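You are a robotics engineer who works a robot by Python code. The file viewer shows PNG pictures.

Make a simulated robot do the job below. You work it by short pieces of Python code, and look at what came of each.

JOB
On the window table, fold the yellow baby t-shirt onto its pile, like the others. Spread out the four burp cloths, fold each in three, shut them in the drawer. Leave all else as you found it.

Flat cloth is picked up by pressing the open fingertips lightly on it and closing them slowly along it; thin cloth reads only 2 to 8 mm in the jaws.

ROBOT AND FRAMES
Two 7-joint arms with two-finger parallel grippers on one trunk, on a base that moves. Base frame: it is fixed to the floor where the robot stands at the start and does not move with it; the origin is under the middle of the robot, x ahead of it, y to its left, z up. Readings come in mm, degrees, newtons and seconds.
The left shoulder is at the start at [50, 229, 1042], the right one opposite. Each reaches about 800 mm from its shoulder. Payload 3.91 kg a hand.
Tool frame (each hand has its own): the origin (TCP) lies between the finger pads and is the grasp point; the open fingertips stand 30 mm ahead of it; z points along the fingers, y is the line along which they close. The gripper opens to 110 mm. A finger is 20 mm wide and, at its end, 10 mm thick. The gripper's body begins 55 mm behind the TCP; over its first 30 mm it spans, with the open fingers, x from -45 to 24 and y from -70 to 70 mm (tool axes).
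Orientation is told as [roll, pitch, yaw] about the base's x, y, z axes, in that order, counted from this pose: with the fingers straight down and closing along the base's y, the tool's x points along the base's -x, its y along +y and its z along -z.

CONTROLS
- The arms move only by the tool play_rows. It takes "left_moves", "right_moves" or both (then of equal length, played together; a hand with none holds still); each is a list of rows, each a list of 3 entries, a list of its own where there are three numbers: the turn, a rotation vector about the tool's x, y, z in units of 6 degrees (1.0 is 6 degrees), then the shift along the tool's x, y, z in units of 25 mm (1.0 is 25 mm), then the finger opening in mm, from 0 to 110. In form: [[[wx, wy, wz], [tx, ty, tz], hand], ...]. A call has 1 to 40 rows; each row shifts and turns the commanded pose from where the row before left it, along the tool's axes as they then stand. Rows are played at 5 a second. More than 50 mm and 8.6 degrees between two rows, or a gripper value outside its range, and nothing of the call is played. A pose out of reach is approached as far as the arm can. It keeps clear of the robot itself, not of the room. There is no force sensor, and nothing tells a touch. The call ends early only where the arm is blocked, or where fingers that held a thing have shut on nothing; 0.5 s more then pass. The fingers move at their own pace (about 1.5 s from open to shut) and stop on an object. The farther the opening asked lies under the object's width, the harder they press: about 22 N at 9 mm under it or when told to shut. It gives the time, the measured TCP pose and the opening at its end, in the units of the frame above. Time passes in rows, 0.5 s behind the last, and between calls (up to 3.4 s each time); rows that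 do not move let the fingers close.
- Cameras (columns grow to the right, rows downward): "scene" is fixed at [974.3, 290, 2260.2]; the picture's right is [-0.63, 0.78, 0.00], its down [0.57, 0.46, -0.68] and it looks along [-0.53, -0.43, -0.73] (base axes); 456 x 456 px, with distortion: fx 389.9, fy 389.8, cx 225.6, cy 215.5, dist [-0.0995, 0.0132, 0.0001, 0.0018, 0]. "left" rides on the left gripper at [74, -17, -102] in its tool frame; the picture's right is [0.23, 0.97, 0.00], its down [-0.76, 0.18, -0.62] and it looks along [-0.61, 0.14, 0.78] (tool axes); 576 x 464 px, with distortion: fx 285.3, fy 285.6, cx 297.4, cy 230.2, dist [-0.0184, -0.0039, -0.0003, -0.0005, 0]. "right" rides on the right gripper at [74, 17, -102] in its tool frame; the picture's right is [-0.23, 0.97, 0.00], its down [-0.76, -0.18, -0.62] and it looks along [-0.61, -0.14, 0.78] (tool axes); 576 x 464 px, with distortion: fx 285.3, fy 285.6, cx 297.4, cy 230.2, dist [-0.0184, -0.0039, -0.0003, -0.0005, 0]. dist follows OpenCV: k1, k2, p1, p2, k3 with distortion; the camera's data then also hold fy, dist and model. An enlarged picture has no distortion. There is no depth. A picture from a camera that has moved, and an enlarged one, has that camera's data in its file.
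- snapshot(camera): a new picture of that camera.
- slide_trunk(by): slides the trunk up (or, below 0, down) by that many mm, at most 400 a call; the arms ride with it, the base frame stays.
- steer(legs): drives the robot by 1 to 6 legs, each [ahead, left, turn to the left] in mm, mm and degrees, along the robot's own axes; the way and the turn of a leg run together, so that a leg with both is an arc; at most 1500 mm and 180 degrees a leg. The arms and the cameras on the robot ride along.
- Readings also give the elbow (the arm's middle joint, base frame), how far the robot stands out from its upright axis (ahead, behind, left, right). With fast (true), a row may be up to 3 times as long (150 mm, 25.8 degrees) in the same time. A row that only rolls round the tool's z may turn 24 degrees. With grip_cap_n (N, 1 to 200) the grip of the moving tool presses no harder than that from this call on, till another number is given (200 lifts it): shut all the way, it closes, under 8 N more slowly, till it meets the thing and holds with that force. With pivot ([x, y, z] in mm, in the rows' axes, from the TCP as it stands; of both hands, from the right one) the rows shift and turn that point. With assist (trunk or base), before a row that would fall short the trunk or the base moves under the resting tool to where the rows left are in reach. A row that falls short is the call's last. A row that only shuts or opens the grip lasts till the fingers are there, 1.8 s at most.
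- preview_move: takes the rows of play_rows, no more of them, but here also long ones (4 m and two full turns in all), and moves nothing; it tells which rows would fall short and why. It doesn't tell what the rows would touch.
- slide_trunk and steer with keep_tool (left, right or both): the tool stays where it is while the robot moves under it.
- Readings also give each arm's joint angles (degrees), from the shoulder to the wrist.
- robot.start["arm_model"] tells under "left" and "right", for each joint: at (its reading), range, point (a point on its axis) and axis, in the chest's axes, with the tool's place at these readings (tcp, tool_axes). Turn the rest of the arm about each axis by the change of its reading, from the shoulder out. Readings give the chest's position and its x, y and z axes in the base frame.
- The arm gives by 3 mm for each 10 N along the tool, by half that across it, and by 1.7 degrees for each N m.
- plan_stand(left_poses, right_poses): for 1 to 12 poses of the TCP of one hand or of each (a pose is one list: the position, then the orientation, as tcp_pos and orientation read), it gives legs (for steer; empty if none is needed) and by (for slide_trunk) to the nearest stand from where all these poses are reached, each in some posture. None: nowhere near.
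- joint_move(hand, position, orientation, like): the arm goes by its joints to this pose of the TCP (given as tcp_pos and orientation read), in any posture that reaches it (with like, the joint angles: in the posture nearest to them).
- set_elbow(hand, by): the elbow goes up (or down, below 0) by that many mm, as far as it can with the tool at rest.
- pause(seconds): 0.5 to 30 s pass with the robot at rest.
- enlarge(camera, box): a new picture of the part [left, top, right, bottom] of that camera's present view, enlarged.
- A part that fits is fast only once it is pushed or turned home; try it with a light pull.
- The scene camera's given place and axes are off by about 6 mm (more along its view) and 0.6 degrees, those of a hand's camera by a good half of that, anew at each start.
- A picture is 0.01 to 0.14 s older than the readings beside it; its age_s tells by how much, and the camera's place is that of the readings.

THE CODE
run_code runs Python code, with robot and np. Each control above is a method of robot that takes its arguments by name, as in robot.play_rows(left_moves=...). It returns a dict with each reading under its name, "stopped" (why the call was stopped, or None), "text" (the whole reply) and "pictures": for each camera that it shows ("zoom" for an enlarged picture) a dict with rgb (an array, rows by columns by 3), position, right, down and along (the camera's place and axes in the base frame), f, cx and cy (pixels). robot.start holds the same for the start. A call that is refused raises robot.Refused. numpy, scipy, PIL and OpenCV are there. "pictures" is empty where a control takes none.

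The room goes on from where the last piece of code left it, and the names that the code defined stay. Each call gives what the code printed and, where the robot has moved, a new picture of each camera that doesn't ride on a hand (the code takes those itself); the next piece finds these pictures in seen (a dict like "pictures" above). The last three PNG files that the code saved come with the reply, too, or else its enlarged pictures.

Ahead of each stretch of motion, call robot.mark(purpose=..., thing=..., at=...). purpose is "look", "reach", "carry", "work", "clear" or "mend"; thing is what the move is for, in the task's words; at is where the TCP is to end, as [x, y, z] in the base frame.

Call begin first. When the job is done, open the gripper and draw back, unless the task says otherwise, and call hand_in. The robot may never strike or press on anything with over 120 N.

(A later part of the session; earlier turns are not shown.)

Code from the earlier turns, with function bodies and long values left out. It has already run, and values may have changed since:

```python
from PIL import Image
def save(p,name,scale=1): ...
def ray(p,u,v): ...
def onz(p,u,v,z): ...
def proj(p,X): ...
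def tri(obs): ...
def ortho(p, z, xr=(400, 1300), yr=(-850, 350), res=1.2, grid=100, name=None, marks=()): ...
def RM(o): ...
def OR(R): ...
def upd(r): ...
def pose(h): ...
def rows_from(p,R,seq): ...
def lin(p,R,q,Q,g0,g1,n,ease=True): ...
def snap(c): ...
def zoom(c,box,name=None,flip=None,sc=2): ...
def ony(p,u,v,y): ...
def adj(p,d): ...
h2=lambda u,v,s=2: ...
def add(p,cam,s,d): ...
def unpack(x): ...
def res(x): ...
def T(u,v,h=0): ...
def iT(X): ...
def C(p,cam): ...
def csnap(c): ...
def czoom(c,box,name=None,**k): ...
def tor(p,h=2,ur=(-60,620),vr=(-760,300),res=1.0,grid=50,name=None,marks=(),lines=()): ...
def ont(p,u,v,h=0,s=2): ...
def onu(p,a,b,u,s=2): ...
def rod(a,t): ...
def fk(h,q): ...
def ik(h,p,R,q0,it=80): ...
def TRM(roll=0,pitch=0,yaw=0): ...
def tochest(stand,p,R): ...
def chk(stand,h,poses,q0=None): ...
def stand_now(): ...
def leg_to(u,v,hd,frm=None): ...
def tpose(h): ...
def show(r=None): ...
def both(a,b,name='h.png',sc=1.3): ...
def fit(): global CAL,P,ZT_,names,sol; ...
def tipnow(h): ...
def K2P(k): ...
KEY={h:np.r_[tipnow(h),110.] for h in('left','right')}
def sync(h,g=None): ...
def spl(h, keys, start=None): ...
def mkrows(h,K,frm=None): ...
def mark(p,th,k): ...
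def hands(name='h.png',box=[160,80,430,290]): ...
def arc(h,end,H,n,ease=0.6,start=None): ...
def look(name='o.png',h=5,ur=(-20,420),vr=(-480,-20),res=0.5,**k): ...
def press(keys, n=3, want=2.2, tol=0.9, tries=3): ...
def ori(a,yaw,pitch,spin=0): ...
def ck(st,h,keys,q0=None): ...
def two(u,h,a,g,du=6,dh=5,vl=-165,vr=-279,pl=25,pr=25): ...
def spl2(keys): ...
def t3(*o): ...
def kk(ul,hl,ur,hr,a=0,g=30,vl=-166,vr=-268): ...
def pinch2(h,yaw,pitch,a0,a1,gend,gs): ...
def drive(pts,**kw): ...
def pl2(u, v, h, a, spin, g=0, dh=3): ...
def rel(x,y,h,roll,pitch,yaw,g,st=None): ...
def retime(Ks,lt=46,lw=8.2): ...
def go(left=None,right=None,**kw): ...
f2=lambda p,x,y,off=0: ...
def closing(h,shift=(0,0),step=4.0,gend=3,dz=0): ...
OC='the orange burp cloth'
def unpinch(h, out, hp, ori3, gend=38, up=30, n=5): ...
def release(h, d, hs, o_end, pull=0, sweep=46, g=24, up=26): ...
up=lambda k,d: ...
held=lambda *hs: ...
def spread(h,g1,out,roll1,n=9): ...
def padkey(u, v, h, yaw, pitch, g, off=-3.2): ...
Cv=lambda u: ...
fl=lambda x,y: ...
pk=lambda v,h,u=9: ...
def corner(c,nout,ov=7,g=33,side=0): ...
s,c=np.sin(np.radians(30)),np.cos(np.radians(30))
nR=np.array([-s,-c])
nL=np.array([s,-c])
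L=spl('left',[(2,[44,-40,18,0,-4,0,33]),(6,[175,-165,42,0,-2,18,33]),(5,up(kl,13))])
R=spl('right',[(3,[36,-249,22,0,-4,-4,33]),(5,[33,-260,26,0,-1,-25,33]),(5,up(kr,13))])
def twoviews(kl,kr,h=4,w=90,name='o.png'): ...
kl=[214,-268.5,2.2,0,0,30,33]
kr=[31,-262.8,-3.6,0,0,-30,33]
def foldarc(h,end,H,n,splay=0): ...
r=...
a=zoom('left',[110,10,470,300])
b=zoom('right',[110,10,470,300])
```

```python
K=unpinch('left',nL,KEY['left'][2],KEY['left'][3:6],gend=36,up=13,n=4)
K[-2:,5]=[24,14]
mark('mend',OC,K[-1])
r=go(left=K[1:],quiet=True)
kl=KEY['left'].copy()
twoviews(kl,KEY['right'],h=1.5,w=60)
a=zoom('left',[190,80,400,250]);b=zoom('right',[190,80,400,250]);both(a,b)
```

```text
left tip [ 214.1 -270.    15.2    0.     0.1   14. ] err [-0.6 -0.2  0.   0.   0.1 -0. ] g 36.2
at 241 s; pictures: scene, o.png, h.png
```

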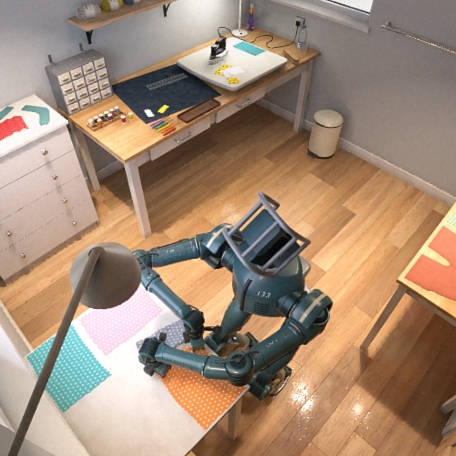

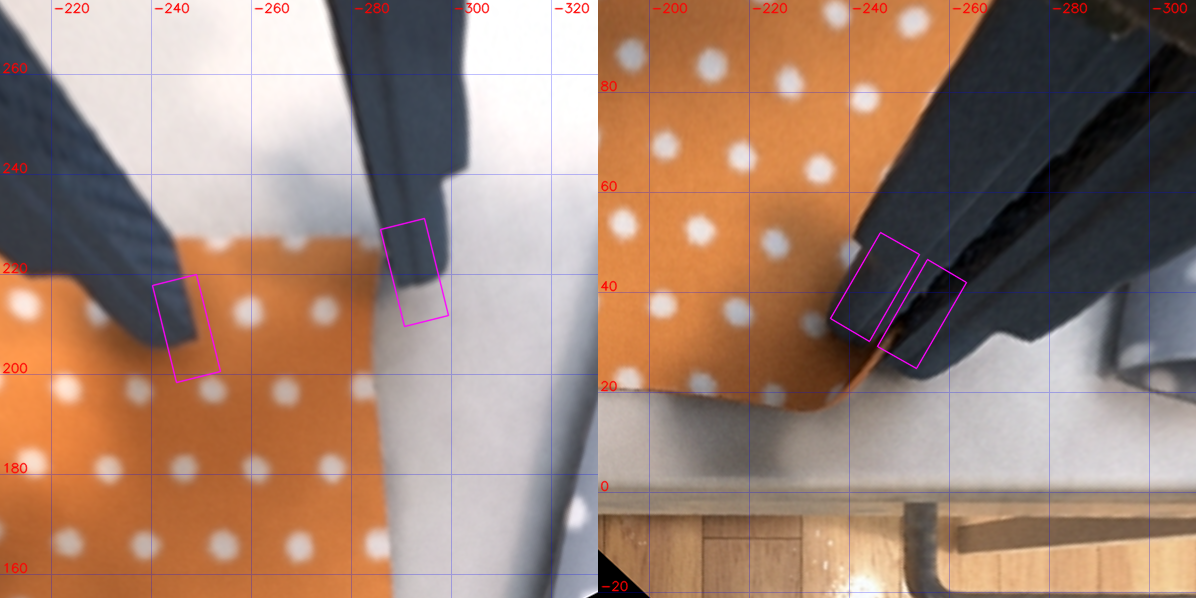

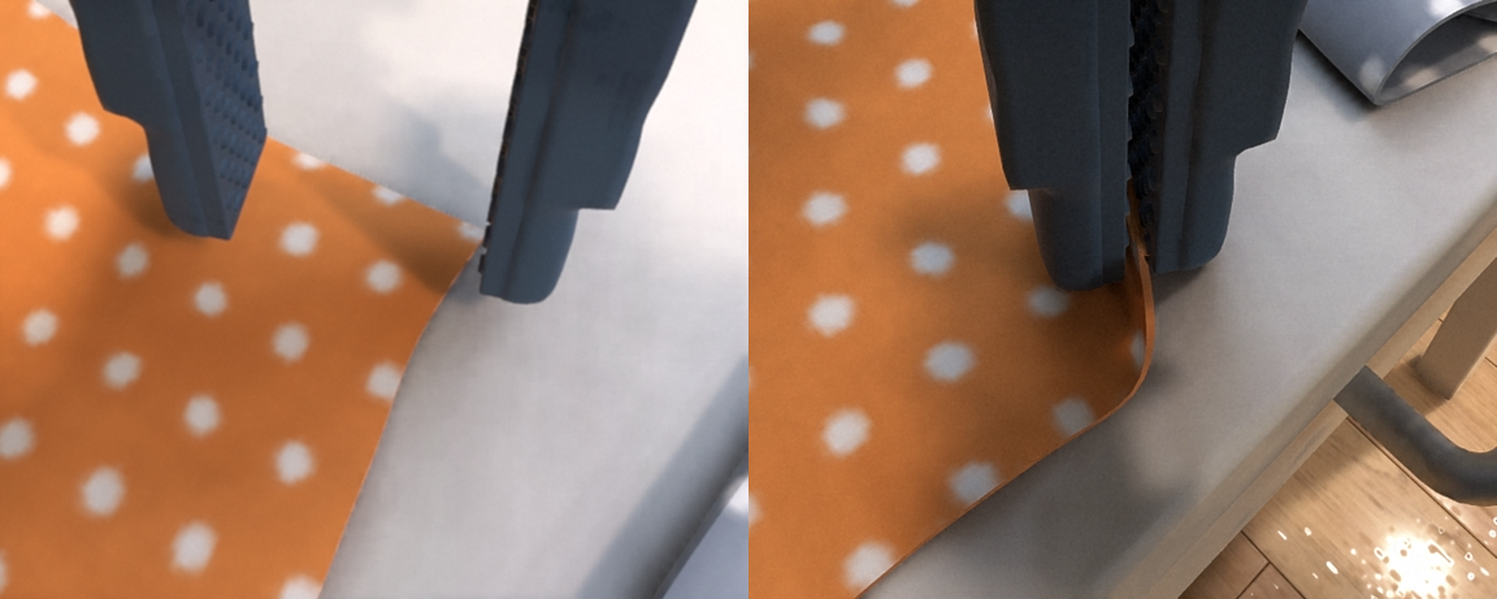

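```python
a8=np.radians(7);nL=np.array([np.sin(a8),-np.cos(a8)])
kl=[214,-262,2.7,0,-4,7,36]
mark('mend',OC,kl)
r=press(dict(left=kl),n=4,want=2.2)
r=go(left=closing('left',shift=-15*nL),quiet=True)
print(held('left','right'))
if held('left','right'):
    el=[211,-156,15.5,-36,0,-10,0];er=[38.5,-152,10,-36,0,26,0]
    mark('work',OC,el)
    r=go(left=foldarc('left',el,56,12,4),right=foldarc('right',er,51,12,-10))
a=zoom('left',[110,10,470,300]);b=zoom('right',[110,10,470,300]);both(a,b)
zs=look('o1.png',h=2,ur=(-30,280),vr=(-340,20),res=0.5)
```

```text
left tip [ 212.9 -263.1    4.7   -0.1   -3.9    7.2] err [-1.1 -1.1  2.  -0.1  0.1  0.2] g 36.0
left tip [ 212.  -247.9    4.7   -0.1   -4.2    6.8] err [-0.2 -0.8  2.  -0.1 -0.2 -0.2] g 2.4
True
left 12 rows, max step 17.4 4.3
right 12 rows, max step 18.1 6.6
left tip [ 211.1 -156.8   15.5  -36.1    0.1   -9.8] err [ 0.1 -0.8 -0.  -0.1  0.1  0.2] g 2.4
right tip [  39.  -152.9   10.3  -36.    -0.1   26.2] err [ 0.5 -0.9  0.3  0.  -0.1  0.2] g 2.4
at 248 s; pictures: scene, h.png, o1.png
```

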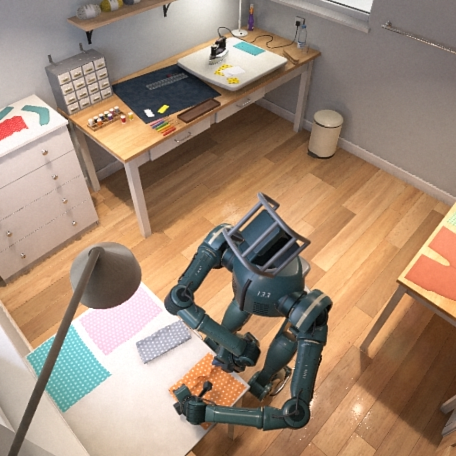

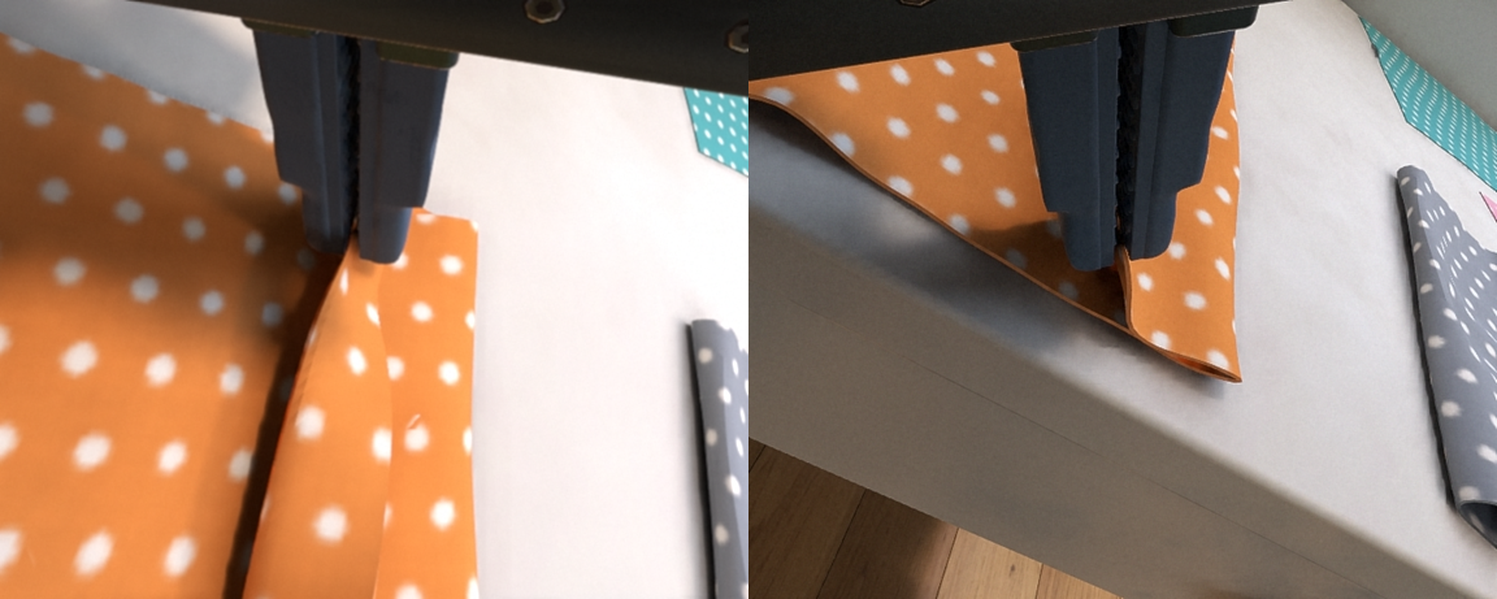

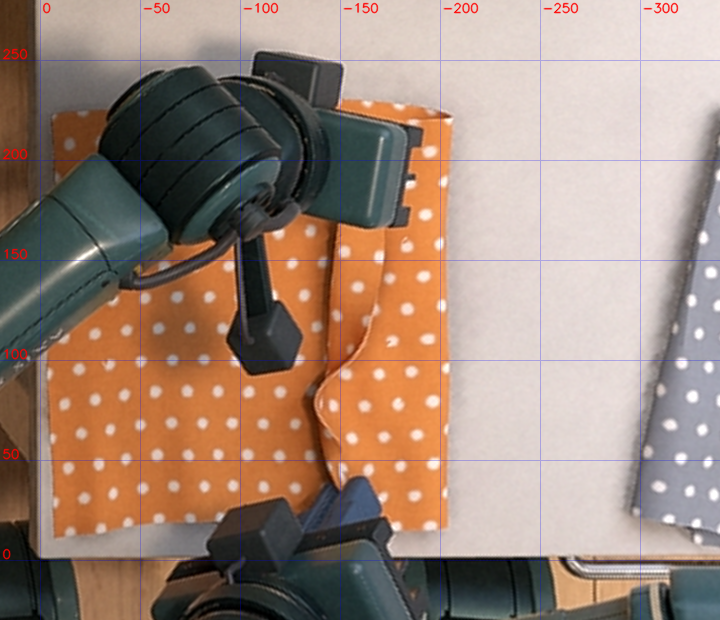

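```python
OFF=dict(left=2.8,right=-3.0)
def letgo(h,d,z0,o_end,back=16,g=40,off=None):
    k=KEY[h].copy();d=np.array(d,float);o0=k[3:6].copy();o1=np.array(o_end,float);off=OFF[h] if off is None else off;K=[]
    for s,so,sh,gg in((0.2,0.25,0.0,0.42),(0.55,0.56,0.25,0.72),(0.85,0.84,0.6,0.95),(1,1,0.92,1),(1,1,1,1)):
        K.append(np.r_[k[:2]+d*(g/2-back)*s,k[2]+(z0+off-k[2])*sh,o0+(o1-o0)*so,max(14,g*gg)])
    return np.array(K)
def smooth(h,d,back=16,end=44,lift=9,k=None,rise=24):
    k=(KEY[h] if k is None else k).copy();d=np.array(d,float)
    P=lambda x,z:np.r_[k[:2]+d*(x+back),k[2]+z,k[3:]]
    return spl(h,[(3,P(2,0)),(1,P(9,lift*0.55)),(1,P(16,lift)),(1,P(24,lift*0.8)),(1,P(32,1)),(2,P(end,-0.5)),(2,P(end+8,rise))],start=k)
uv=lambda a:np.array([np.cos(np.radians(a)),np.sin(np.radians(a))])
dL=uv(90-6);dR=uv(90+18)
mark('clear',OC,KEY['left'])
r=go(left=letgo('left',dL,5,[0,0,-6],back=17),right=letgo('right',dR,5,[0,0,18],back=9,g=34),quiet=True)
a=zoom('left',[110,10,470,300]);b=zoom('right',[110,10,470,300]);both(a,b)
zs=look('o1.png',h=2,ur=(-30,280),vr=(-340,20),res=0.5)
```

```text
left tip [ 210.8 -153.7    8.     0.1    0.1   -5.9] err [-0.5 -0.7  0.2  0.1  0.1  0.1] g 38.4
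right tip [  36.1 -145.2    2.3   -0.1   -0.1   18.3] err [ 0.1 -0.8  0.3 -0.1 -0.1  0.3] g 32.9
at 249 s; pictures: scene, h.png, o1.png
```

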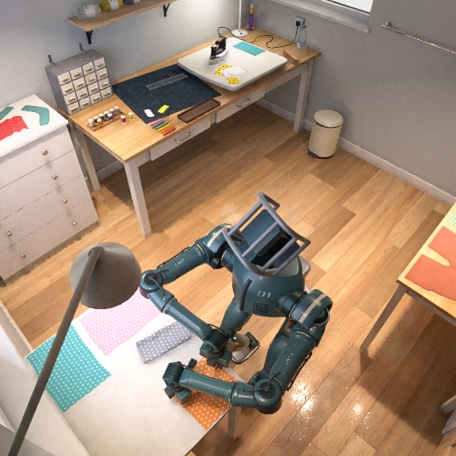

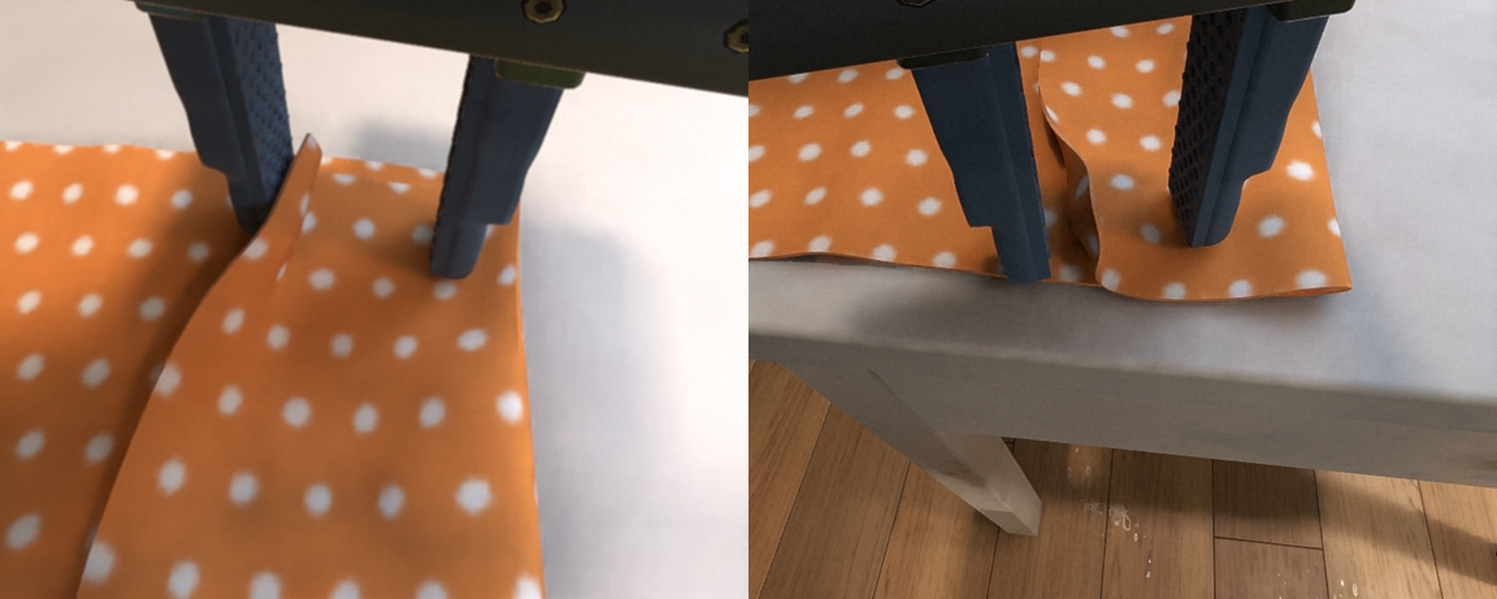

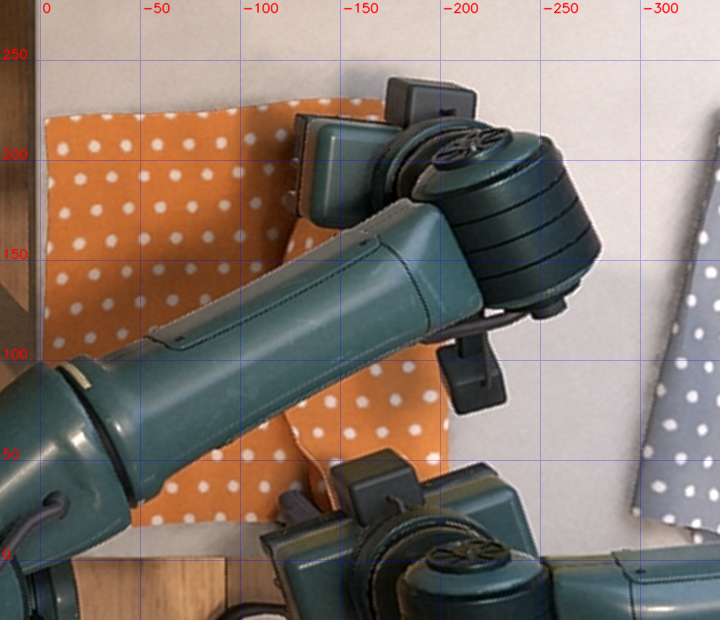

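```python
def strokekeys(h,d,back,pts):
    k=KEY[h].copy();d=np.array(d,float)
    return [(n,np.r_[k[:2]+d*(x+back),k[2]+z,k[3:]]) for n,x,z in pts]
pts=[(2,0,5),(1,12,3.5),(1,22,0),(1,30,-0.5),(2,40,20)]
kl=[213,-19,2.7,0,-4,-10,36];kr=[28,-20,-3.0,0,-4,8,36]
L=spl('left',strokekeys('left',dL,17,pts)+[(4,up(kl,16))])
R=spl('right',strokekeys('right',dR,9,pts)+[(4,up(kr,16))])
mark('work',OC,L[6])
r=go(left=L,right=R,quiet=True)
twoviews(kl,kr,h=1.5,w=60)
zs=look('o1.png',h=2,ur=(-30,280),vr=(-340,20),res=0.5)
```

```text
left tip [212.2 -19.2  18.1   0.1  -4.1  -9.9] err [-0.8 -0.2 -0.6  0.1 -0.1  0.1] g 35.5
right tip [ 27.3 -21.   13.   -0.1  -4.2   8.1] err [-0.7 -1.  -0.  -0.1 -0.2  0.1] g 35.8
at 252 s; pictures: scene, o.png, o1.png
```

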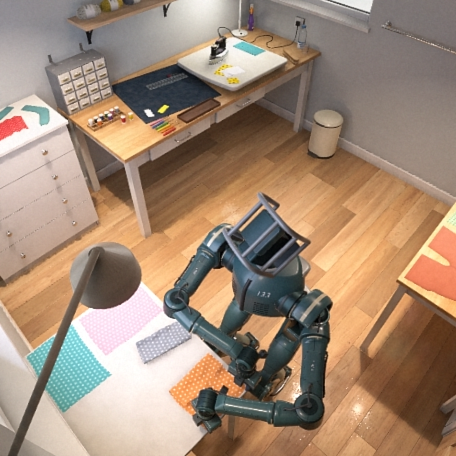

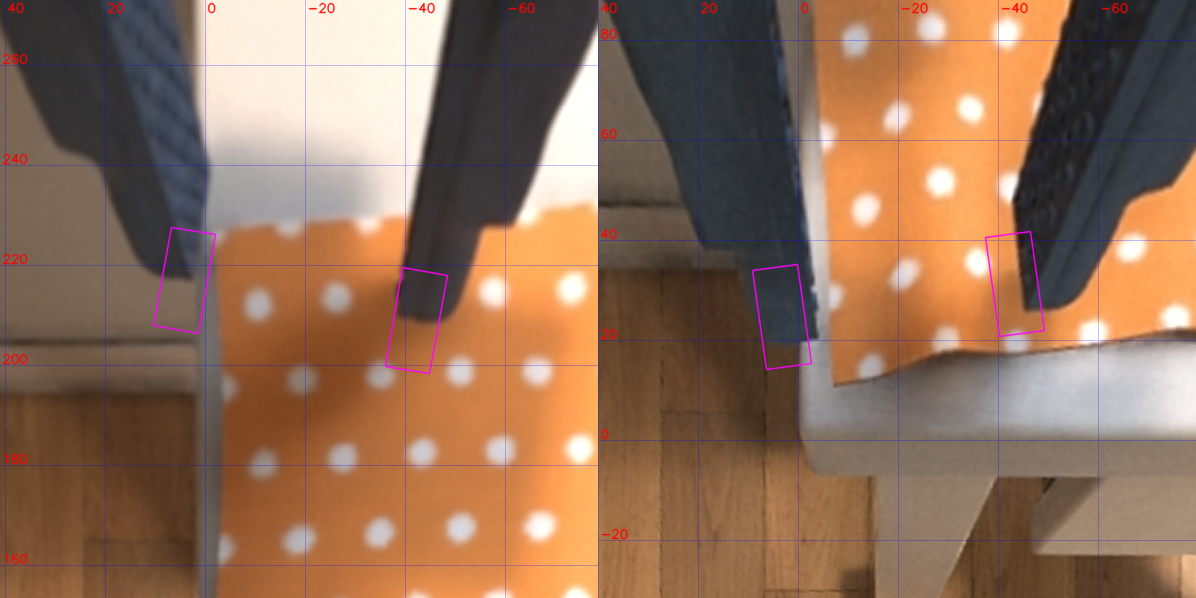

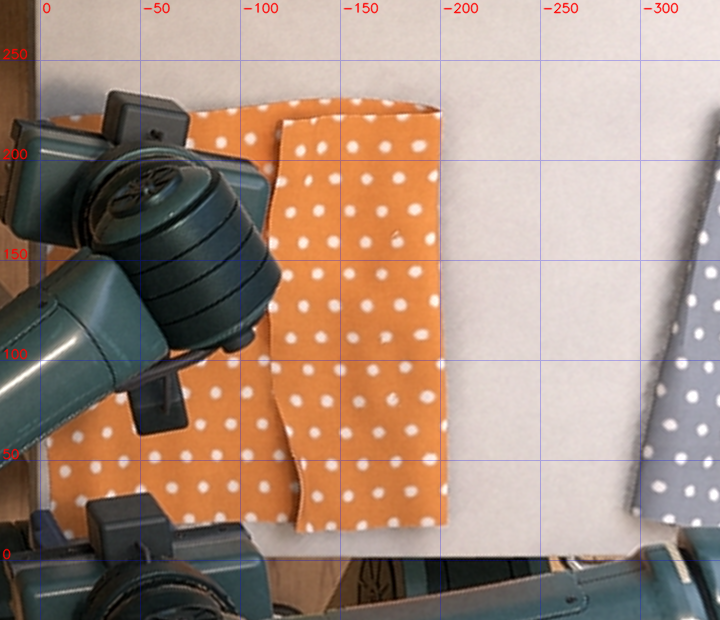

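```python
nL=uv(90-7);nR=uv(90+7)
kl=[213,-26,2.7,0,-4,-7,36];kr=[28,-28,-3.0,0,-4,7,36]
mark('reach',OC,kl)
r=press(dict(left=kl,right=kr),n=3,want=2.2)
r=go(left=closing('left',shift=-15*nL),right=closing('right',shift=-15*nR),quiet=True)
print(held('left','right'))
if held('left','right'):
    el=[213,-159,18,34,0,8,0];er=[31,-161,12.5,34,-2,-8,0]
    mark('work',OC,el)
    r=go(left=foldarc('left',el,62,12,3),right=foldarc('right',er,57,12,-4))
a=zoom('left',[110,10,470,300]);b=zoom('right',[110,10,470,300]);both(a,b)
zs=look('o1.png',h=5,ur=(-30,280),vr=(-340,20),res=0.5)
```

```text
left tip [212.5 -26.3   4.5   0.3  -4.1  -7. ] err [-0.5 -0.3  1.8  0.3 -0.1 -0. ] g 35.5
right tip [ 27.9 -28.6  -0.7   0.1  -4.3   7.2] err [-0.1 -0.6  2.3  0.1 -0.3  0.2] g 35.8
left tip [210.9 -41.8   4.6   0.1  -4.   -6.8] err [-0.3 -0.9  1.9  0.1  0.   0.2] g 2.4
right tip [ 29.7 -43.2  -0.9   0.2  -3.8   7.2] err [-0.1 -0.3  2.1  0.2  0.2  0.2] g 2.4
True
left 12 rows, max step 21.8 4.0
right 12 rows, max step 21.7 3.8
left tip [ 212.6 -159.4   18.2   34.1   -0.1    7.8] err [-0.4 -0.4  0.2  0.1 -0.1 -0.2] g 2.4
right tip [  31.4 -162.2   12.8   34.1   -2.    -7.8] err [ 0.4 -1.2  0.3  0.1 -0.   0.2] g 2.4
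at 259 s; pictures: scene, h.png, o1.png
```

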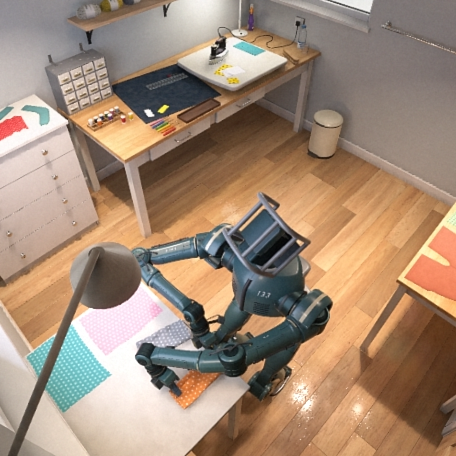

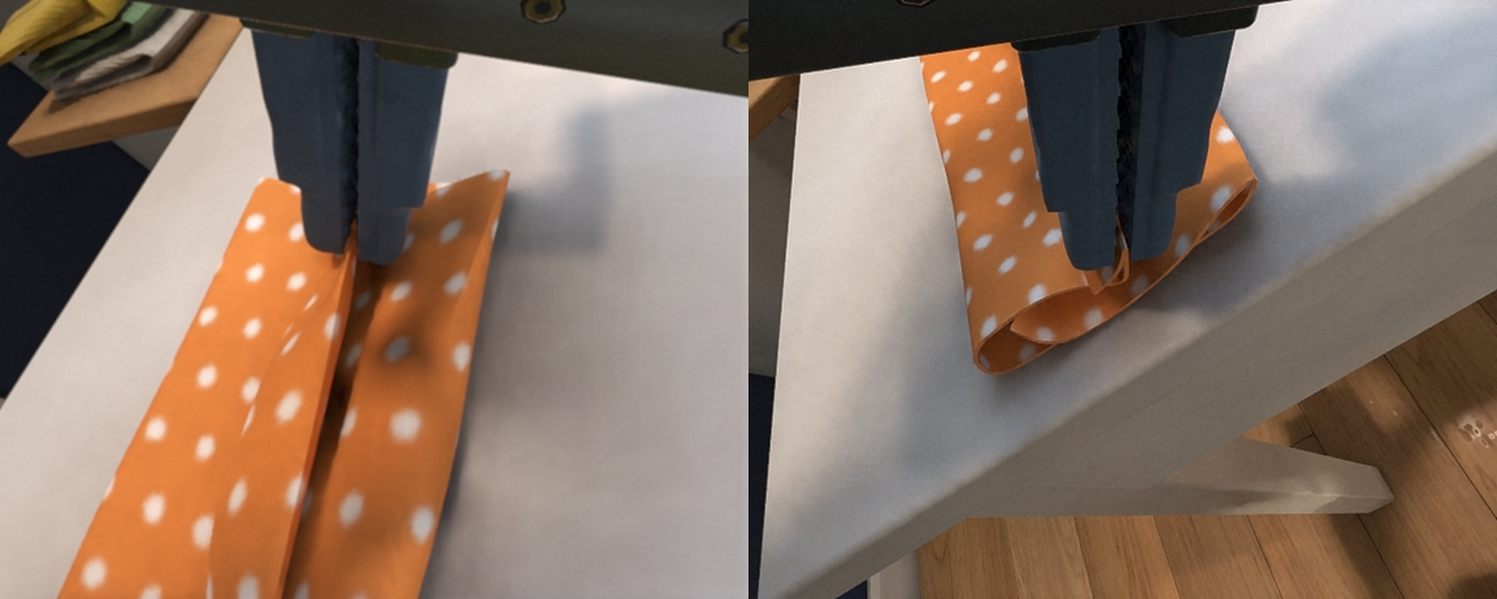

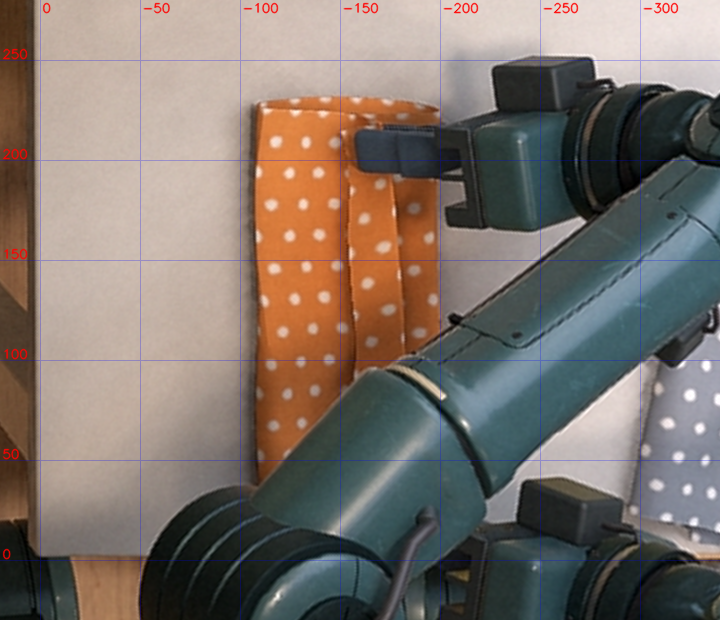

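```python
dL=uv(-90+3);dR=uv(-90-3)
mark('clear',OC,KEY['left'])
r=go(left=letgo('left',dL,7.5,[0,0,3],back=18),right=letgo('right',dR,7.5,[0,-2,-3],back=18),quiet=True)
a=zoom('left',[110,10,470,300]);b=zoom('right',[110,10,470,300]);both(a,b)
zs=look('o1.png',h=5,ur=(-30,280),vr=(-340,20),res=0.5)
```

```text
left tip [ 212.5 -161.3    9.6    0.1    0.1    3. ] err [-0.6 -0.3 -0.7  0.1  0.1 -0. ] g 38.4
right tip [  30.8 -164.1    4.6   -0.1   -1.9   -3. ] err [-0.1 -1.1  0.1 -0.1  0.1 -0. ] g 38.6
at 261 s; pictures: scene, h.png, o1.png
```

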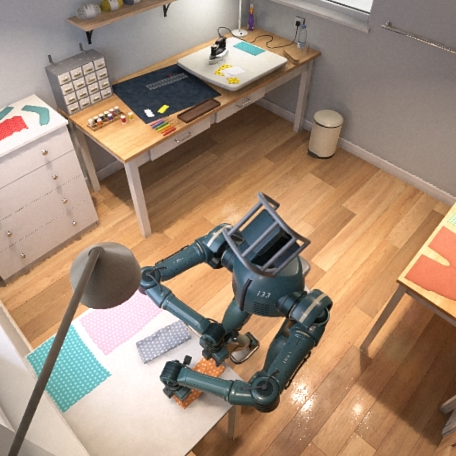

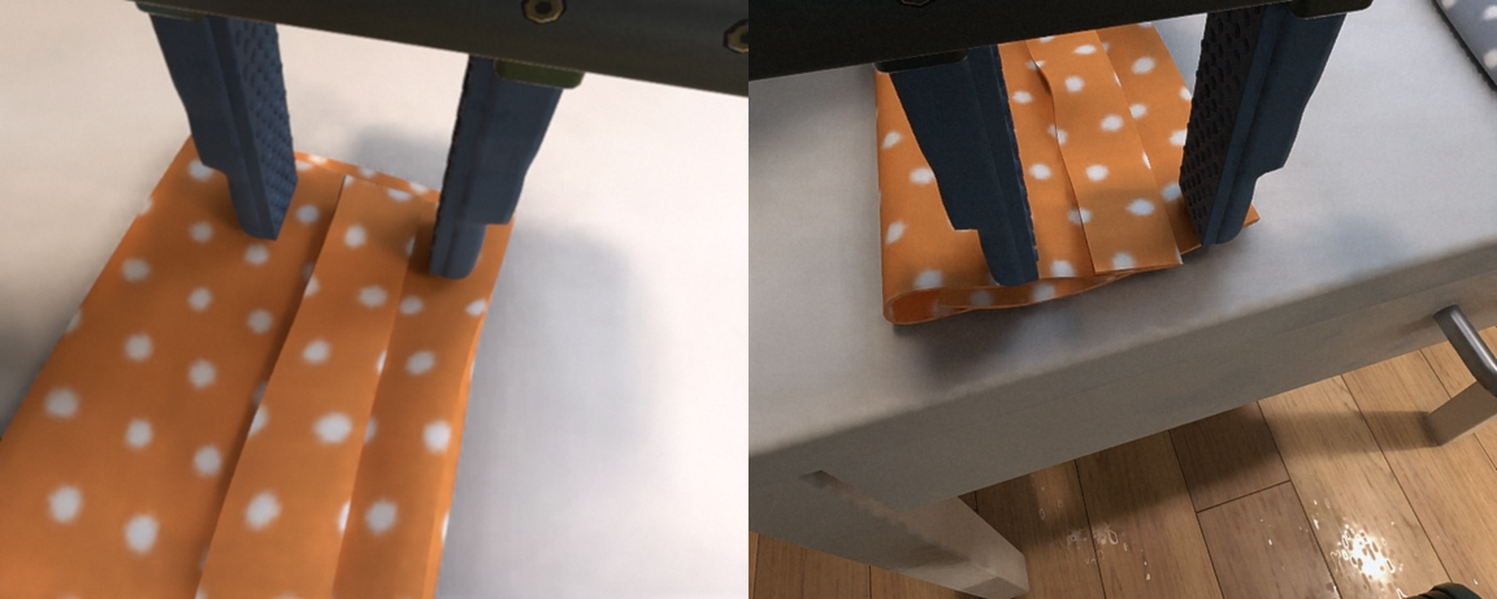

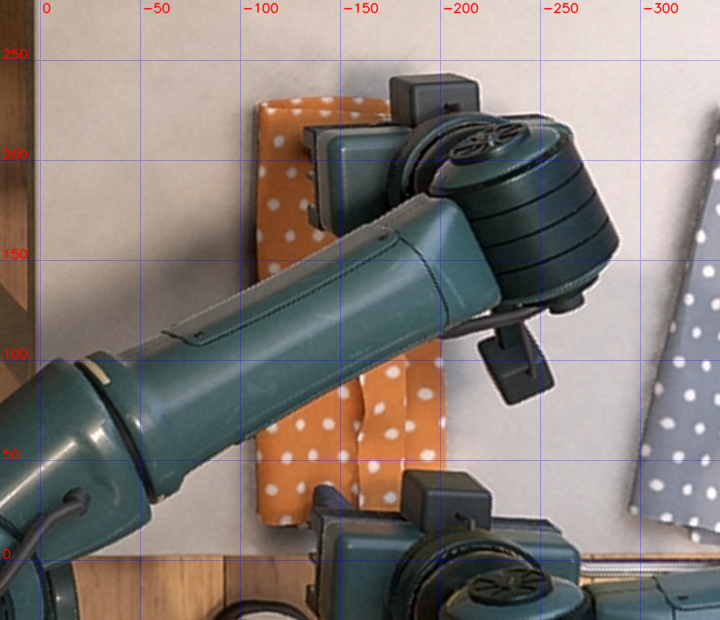

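```python
zl=czoom('left',[240,140,400,268],'zl.png',flip=False)
zr=czoom('right',[215,120,375,248],'zr.png',flip=False)
zs=czoom('scene',[180,340,226,386],'zs.png')
```

```text
at 261 s; pictures: zl.png, zr.png, zs.png
```

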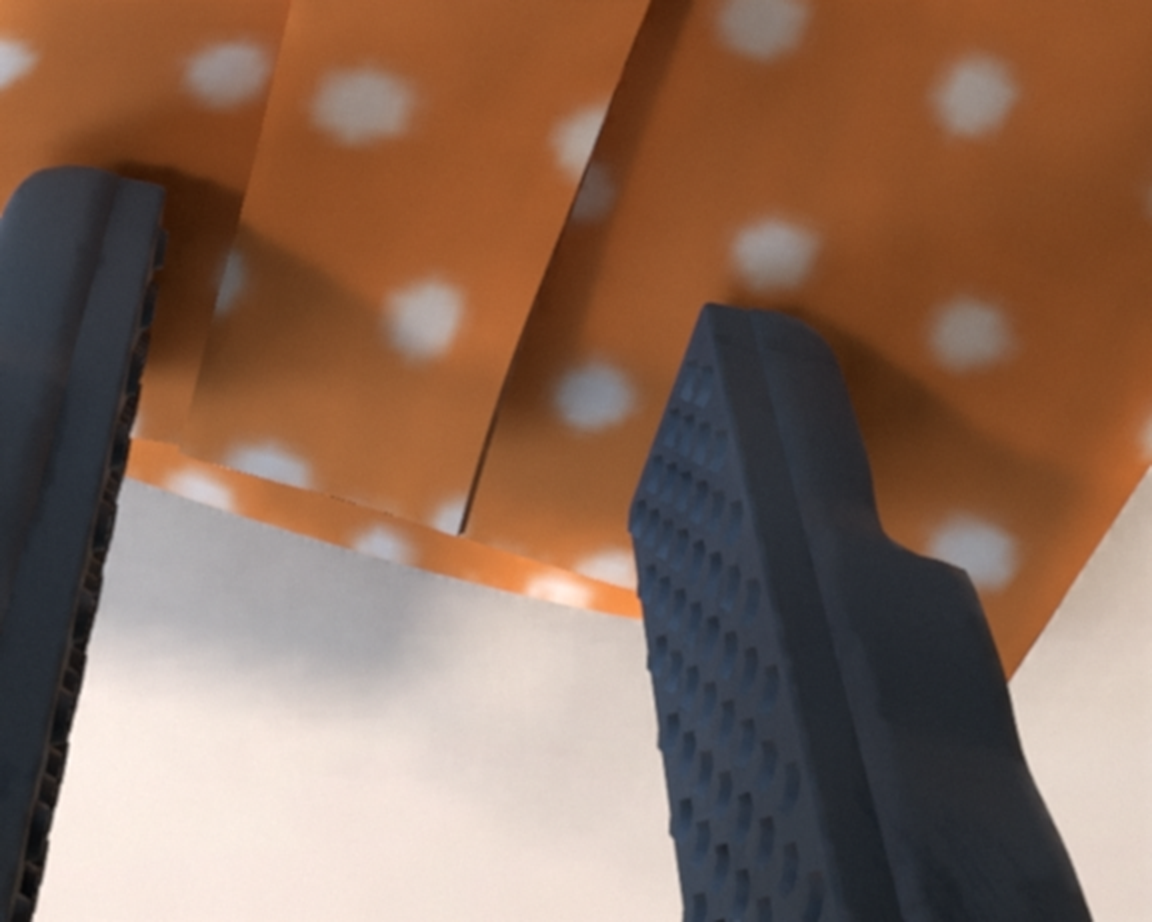

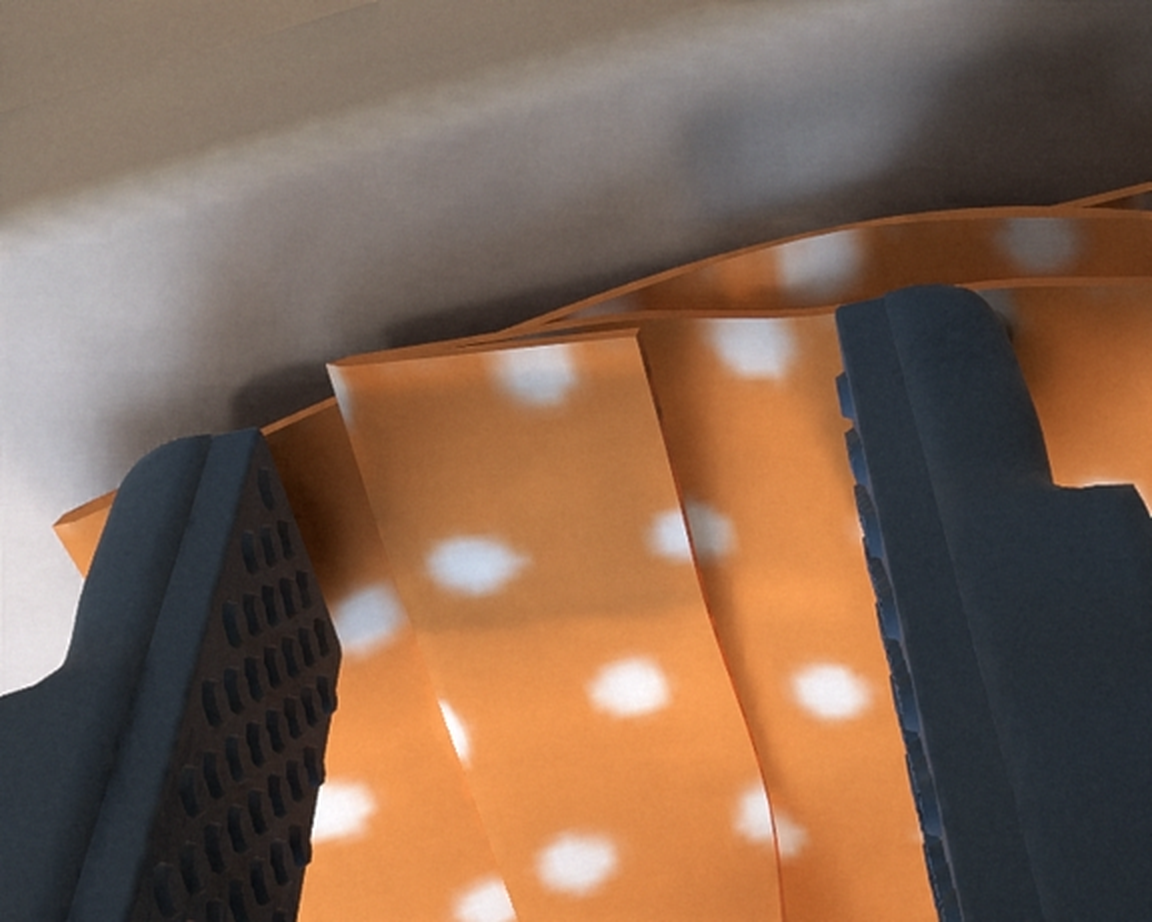

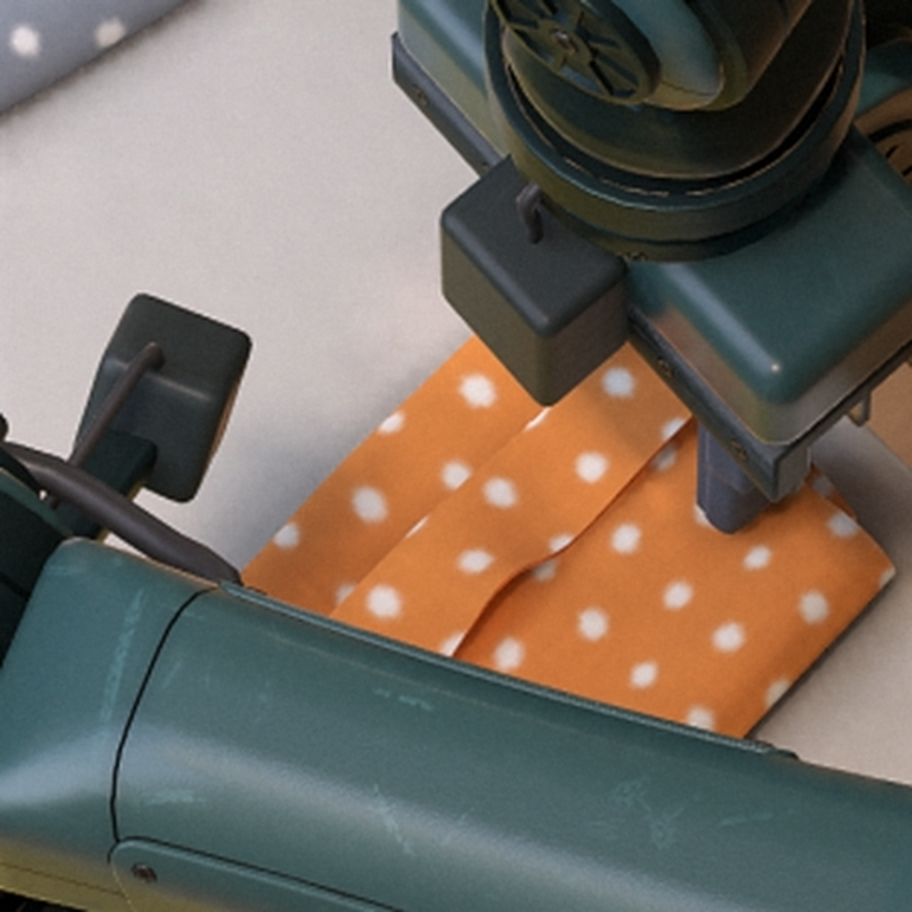

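```python
print([ont(zl,*p,h=12).round(1) for p in[(464,532),(520,345),(600,135),(185,440),(245,200)]])
print([ont(zr,*p,h=6).round(1) for p in[(638,332),(690,540),(770,815),(330,365),(450,730)]])
eL=ont(zl,520,345,h=12)[1];eR=ont(zr,680,500,h=6)[1];print(eL,eR)
fL=lambda x,z:[212,eL-x-19.2+0.4,z+2.8+2.3+0.5,-5,0,2,40]
fR=lambda x,z:[30,eR-x-19.3+1.1,z-2.7+2.3,-5,-1,-1,40]
seq=[(2,-6,5.8),(3,4,5.8),(2,9,10),(2,13.5,14.5)]
mark('work',OC,fL(13,15))
r=go(**spl2([(n,(fL(x,z),fR(x,z))) for n,x,z in seq]),quiet=True)
a=zoom('left',[110,10,470,300]);b=zoom('right',[110,10,470,300]);both(a,b)
zs=look('o1.png',h=5,ur=(-30,280),vr=(-340,20),res=0.5)
```

```text
[array([ 224.6, -154.1,   12. ]), array([ 207.5, -155. ,   12. ]), array([ 190.4, -154.8,   12. ]), array([ 222.3, -177. ,   12. ]), array([ 201.7, -177.1,   12. ])]
[array([  20.4, -158.6,    6. ]), array([  37.9, -159.3,    6. ]), array([  66. , -159.5,    6. ]), array([  16.9, -179.9,    6. ]), array([  50.1, -182.2,    6. ])]
-155.04199749948597 -159.19764220823808
left tip [ 211.5 -188.1   19.6   -5.2    0.     2. ] err [-0.5 -0.8 -0.5 -0.2  0.  -0. ] g 38.4
right tip [  31.  -191.8   14.    -4.9   -1.    -1. ] err [ 1.  -0.9 -0.1  0.1  0.  -0. ] g 38.6
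at 263 s; pictures: scene, h.png, o1.png
```

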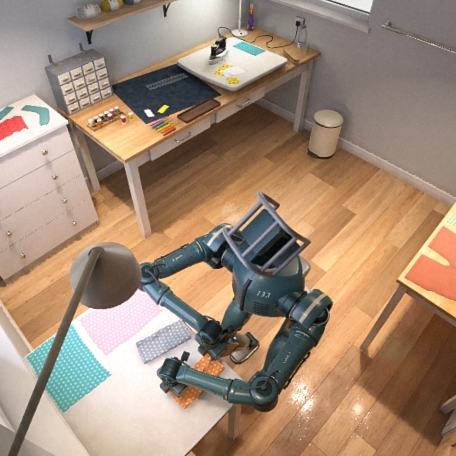

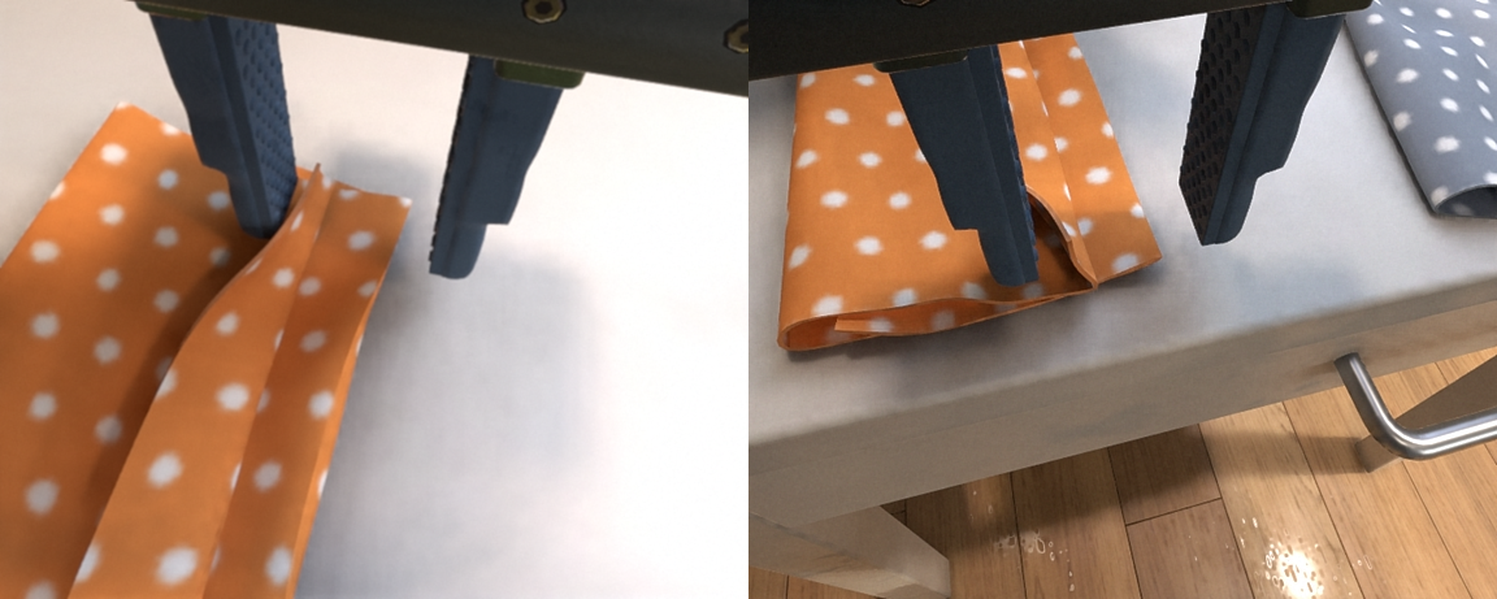

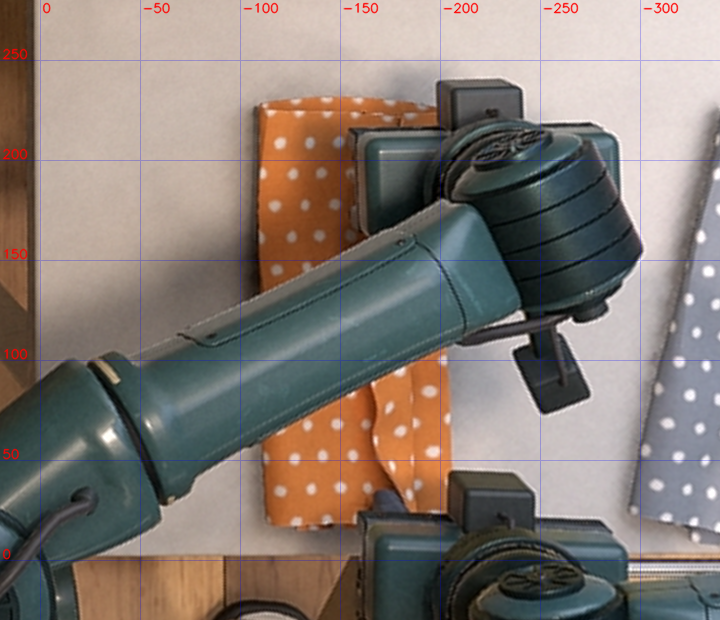

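```python
def fo(f,x,z,du,dv=0):
    k=f(x,z);k[0]+=du;k[1]+=dv;return k
seq=[(2,23,13.5,0),(2,31,8,1),(2,37,4,3),(2,41,3.6,5.5)]
mark('work',OC,fL(41,4))
r=go(**spl2([(n,(fo(fL,x,z,d),fo(fR,x,z,-d,-2.5))) for n,x,z,d in seq]),quiet=True)
a=zoom('left',[110,0,470,290]);b=zoom('right',[110,10,470,300]);both(a,b)
zs=look('o1.png',h=5,ur=(-30,280),vr=(-340,20),res=0.5)
```

```text
left tip [ 216.7 -215.2    9.2   -5.1   -0.     2. ] err [-0.8 -0.3  0.  -0.1  0.  -0. ] g 38.4
right tip [  25.5 -221.7    3.8   -4.8   -1.    -1. ] err [ 1.  -0.8  0.6  0.2  0.  -0. ] g 38.6
at 265 s; pictures: scene, h.png, o1.png
```

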